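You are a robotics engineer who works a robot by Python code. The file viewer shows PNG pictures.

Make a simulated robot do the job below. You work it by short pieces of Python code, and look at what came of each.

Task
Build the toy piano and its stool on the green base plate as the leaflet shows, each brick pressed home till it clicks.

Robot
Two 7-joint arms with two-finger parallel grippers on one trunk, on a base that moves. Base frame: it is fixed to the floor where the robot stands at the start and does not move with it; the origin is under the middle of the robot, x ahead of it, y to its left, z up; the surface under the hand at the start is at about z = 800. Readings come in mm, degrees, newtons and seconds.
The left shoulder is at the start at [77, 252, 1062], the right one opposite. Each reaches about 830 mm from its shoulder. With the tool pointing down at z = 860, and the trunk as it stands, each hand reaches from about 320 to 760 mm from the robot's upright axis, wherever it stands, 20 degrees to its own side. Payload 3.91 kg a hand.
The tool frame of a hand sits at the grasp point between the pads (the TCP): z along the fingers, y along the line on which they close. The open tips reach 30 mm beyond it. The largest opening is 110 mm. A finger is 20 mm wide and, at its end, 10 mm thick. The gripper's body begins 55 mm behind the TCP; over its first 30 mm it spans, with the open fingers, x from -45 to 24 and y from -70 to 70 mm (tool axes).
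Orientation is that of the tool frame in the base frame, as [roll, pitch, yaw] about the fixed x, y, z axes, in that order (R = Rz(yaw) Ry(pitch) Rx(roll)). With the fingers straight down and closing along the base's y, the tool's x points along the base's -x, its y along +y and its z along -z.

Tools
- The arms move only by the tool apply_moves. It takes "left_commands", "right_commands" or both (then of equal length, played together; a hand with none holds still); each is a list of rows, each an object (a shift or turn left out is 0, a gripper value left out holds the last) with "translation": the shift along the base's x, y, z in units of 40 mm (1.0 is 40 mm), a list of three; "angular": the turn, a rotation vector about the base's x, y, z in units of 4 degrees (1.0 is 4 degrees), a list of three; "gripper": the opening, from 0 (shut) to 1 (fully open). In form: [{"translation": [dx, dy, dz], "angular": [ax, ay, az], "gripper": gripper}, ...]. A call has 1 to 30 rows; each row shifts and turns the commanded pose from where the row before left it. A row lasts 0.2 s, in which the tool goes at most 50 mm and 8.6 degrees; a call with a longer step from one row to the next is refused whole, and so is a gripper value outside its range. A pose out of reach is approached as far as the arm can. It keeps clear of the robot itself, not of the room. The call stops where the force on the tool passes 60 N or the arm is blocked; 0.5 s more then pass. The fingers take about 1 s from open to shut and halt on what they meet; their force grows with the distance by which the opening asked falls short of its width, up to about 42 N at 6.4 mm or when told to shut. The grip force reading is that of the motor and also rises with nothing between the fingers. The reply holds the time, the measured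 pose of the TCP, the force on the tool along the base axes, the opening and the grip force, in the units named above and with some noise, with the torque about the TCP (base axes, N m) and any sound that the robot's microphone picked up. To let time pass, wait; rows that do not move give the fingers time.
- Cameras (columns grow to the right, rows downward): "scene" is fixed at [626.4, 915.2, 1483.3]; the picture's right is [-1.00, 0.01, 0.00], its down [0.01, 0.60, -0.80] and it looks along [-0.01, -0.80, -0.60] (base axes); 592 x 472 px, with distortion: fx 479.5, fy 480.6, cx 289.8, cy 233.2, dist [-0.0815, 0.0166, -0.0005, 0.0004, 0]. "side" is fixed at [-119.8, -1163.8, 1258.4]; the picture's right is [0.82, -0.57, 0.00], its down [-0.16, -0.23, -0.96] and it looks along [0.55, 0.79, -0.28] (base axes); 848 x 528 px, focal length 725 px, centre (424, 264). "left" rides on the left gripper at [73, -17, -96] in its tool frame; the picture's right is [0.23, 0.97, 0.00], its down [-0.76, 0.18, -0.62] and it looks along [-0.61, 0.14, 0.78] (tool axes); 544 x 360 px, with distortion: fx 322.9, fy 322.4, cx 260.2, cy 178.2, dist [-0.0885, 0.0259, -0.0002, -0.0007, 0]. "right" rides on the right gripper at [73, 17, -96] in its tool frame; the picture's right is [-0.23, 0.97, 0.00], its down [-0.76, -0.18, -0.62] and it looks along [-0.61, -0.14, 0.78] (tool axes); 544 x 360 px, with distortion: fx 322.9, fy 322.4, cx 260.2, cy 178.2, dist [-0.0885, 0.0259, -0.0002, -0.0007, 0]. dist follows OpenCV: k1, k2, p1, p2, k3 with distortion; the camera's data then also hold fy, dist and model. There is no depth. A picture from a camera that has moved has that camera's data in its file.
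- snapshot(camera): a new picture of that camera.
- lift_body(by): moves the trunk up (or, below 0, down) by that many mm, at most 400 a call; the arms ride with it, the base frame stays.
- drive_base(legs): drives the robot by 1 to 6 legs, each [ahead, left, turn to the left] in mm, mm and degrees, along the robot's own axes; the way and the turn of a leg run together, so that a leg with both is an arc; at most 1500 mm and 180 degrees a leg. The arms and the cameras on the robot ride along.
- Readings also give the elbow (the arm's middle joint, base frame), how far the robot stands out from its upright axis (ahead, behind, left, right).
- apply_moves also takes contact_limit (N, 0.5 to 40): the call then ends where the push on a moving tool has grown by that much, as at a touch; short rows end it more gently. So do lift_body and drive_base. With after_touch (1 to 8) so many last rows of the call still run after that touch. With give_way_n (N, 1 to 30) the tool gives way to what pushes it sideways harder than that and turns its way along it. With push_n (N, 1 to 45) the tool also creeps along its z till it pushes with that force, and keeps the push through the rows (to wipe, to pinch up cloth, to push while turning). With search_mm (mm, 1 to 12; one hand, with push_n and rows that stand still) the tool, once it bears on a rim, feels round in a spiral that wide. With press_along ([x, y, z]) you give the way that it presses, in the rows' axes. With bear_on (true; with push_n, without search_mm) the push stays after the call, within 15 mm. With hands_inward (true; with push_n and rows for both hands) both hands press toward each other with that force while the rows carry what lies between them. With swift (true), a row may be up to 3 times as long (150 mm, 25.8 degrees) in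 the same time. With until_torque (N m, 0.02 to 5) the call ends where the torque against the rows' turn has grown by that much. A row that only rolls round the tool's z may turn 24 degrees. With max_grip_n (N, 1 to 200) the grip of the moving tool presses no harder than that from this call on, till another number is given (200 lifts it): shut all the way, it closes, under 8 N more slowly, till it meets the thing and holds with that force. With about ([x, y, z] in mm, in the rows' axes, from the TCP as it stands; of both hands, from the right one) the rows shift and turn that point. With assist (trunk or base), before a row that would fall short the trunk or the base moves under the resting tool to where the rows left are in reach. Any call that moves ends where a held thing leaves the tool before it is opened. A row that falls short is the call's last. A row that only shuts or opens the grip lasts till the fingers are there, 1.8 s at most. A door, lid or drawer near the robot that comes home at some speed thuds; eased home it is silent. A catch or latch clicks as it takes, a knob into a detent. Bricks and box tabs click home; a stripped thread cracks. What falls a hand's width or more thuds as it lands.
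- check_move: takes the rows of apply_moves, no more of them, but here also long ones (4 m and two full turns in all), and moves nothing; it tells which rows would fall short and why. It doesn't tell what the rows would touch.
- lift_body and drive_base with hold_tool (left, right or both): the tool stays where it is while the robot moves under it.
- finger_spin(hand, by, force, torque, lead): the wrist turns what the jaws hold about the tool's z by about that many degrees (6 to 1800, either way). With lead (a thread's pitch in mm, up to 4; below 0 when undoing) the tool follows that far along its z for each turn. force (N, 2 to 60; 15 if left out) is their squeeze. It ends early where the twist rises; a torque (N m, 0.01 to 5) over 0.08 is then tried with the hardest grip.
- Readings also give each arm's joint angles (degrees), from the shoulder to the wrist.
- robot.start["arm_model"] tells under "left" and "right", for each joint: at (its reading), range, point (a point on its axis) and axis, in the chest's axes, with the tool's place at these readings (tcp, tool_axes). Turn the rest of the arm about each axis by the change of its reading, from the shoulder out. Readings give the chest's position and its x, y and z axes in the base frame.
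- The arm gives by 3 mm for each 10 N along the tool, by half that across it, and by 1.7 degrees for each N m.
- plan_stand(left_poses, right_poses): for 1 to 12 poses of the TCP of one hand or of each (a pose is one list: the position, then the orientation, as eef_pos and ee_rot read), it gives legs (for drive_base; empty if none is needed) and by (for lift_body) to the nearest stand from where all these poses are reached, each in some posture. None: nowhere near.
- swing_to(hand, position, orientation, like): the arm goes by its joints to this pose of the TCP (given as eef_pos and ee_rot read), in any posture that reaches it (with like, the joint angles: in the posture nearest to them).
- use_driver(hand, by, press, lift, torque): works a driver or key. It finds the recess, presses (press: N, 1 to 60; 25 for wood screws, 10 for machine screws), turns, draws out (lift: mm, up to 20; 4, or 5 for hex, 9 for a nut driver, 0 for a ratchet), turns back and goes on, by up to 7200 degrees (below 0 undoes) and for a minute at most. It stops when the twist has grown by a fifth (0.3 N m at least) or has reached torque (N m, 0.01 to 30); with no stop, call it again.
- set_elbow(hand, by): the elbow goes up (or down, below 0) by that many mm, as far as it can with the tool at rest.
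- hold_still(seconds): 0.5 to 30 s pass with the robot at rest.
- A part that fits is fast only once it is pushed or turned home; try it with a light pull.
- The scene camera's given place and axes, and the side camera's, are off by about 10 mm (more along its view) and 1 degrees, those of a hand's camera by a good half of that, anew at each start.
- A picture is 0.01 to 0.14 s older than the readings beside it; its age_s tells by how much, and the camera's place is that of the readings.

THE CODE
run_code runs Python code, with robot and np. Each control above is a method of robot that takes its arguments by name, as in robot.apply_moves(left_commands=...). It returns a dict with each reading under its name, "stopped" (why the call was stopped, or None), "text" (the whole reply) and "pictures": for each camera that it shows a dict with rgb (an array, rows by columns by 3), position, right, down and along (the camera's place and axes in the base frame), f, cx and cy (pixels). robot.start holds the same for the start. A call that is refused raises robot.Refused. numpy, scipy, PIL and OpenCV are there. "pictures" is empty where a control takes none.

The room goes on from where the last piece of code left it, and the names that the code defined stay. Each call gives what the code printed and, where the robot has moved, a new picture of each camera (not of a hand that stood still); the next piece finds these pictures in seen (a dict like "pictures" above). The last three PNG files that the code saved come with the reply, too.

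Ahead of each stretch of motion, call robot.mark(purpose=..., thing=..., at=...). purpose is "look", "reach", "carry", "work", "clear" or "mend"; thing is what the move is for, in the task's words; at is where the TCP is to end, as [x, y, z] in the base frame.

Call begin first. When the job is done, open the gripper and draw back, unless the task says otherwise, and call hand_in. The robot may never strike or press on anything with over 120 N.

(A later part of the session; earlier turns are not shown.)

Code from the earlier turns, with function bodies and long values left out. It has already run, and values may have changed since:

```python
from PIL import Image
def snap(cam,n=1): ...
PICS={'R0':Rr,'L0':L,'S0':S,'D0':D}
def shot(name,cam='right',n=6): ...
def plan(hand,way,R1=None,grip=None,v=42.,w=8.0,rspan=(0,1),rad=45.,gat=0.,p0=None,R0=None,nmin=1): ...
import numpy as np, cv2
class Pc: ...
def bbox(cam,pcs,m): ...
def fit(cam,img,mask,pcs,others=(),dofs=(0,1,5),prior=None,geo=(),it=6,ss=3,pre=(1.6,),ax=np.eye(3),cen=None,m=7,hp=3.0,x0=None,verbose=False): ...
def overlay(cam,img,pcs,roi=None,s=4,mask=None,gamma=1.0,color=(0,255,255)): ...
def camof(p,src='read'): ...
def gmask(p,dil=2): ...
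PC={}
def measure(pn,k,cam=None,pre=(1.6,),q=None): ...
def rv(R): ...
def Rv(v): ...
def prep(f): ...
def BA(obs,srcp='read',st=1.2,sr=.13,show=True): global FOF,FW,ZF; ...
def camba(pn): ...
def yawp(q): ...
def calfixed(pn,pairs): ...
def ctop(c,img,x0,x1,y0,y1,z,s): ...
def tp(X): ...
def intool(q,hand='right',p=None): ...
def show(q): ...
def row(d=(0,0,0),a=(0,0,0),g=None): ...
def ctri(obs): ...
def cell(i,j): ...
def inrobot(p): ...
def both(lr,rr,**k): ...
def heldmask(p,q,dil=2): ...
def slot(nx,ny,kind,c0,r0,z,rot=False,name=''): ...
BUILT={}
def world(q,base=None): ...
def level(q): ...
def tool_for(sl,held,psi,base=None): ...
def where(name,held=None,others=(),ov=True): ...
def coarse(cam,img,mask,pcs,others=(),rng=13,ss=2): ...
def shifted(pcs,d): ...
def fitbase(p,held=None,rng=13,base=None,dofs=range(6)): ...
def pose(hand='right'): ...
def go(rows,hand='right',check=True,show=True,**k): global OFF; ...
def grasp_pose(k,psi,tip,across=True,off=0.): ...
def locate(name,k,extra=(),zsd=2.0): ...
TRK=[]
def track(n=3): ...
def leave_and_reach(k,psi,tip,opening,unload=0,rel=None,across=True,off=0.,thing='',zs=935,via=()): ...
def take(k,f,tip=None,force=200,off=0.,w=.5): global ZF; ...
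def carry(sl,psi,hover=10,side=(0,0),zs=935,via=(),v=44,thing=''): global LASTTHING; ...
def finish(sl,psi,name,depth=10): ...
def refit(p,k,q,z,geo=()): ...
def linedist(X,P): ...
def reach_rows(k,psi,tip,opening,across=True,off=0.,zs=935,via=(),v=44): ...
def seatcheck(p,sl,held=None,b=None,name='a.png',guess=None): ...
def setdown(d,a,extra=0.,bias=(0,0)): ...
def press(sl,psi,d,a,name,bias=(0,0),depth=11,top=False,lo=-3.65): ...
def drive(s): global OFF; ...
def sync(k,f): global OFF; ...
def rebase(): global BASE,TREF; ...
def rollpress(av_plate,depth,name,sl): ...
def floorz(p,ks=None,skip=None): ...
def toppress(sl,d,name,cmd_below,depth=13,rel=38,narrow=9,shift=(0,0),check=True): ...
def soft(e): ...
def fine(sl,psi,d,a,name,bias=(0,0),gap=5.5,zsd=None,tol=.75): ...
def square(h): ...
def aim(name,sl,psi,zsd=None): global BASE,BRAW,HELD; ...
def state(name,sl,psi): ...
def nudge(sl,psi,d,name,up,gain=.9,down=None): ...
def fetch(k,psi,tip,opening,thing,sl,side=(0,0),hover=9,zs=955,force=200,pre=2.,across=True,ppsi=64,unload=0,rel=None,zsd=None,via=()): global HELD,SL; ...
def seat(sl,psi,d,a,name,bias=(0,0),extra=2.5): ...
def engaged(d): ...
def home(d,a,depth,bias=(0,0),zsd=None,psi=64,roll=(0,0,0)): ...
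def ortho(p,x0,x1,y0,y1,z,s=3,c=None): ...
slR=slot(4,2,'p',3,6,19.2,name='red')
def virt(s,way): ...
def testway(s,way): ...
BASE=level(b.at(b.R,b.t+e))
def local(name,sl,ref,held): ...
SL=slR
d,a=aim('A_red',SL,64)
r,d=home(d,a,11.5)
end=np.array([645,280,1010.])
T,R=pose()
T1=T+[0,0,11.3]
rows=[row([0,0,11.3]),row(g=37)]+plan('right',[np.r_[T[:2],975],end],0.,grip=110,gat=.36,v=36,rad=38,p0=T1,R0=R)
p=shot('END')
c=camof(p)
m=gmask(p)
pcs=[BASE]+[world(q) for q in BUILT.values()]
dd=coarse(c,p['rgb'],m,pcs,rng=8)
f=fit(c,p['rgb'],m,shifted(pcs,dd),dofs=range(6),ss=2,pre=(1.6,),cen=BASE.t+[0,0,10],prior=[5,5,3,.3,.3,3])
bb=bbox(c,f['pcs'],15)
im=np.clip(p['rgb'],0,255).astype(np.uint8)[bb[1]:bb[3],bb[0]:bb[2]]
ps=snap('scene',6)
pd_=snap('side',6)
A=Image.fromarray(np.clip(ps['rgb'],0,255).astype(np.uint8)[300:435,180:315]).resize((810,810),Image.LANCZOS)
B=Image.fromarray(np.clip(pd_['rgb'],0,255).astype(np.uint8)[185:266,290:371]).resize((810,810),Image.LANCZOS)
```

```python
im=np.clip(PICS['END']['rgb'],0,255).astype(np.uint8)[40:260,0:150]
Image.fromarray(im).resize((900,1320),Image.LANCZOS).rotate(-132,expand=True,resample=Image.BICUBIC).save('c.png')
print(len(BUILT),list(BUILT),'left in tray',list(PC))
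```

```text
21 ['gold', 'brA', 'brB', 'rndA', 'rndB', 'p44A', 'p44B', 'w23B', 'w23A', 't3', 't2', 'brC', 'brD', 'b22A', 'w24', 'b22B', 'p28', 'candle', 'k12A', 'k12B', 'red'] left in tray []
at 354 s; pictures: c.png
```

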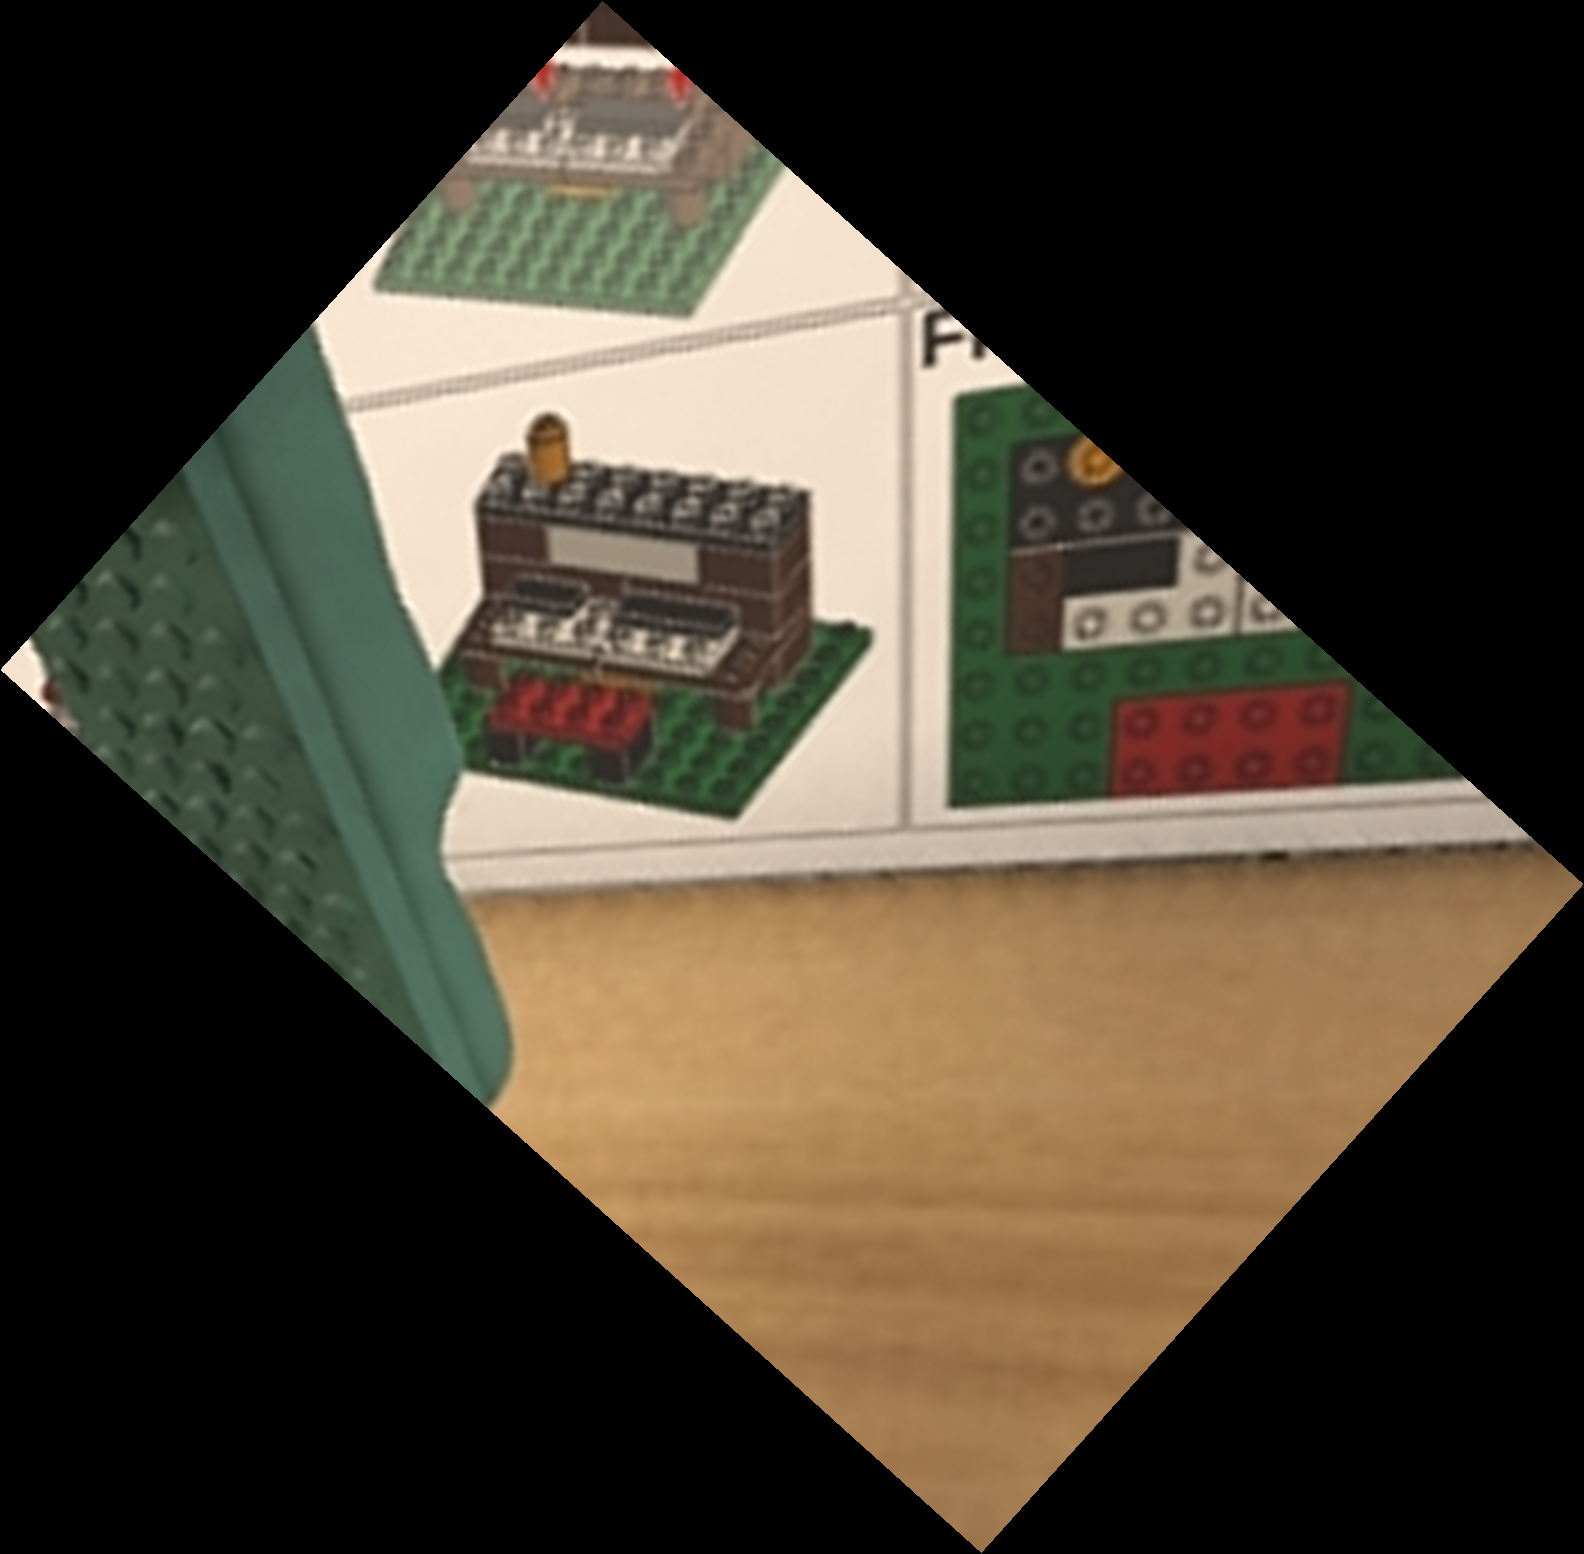

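Request:
hand_in()

```text
Handed in.
```

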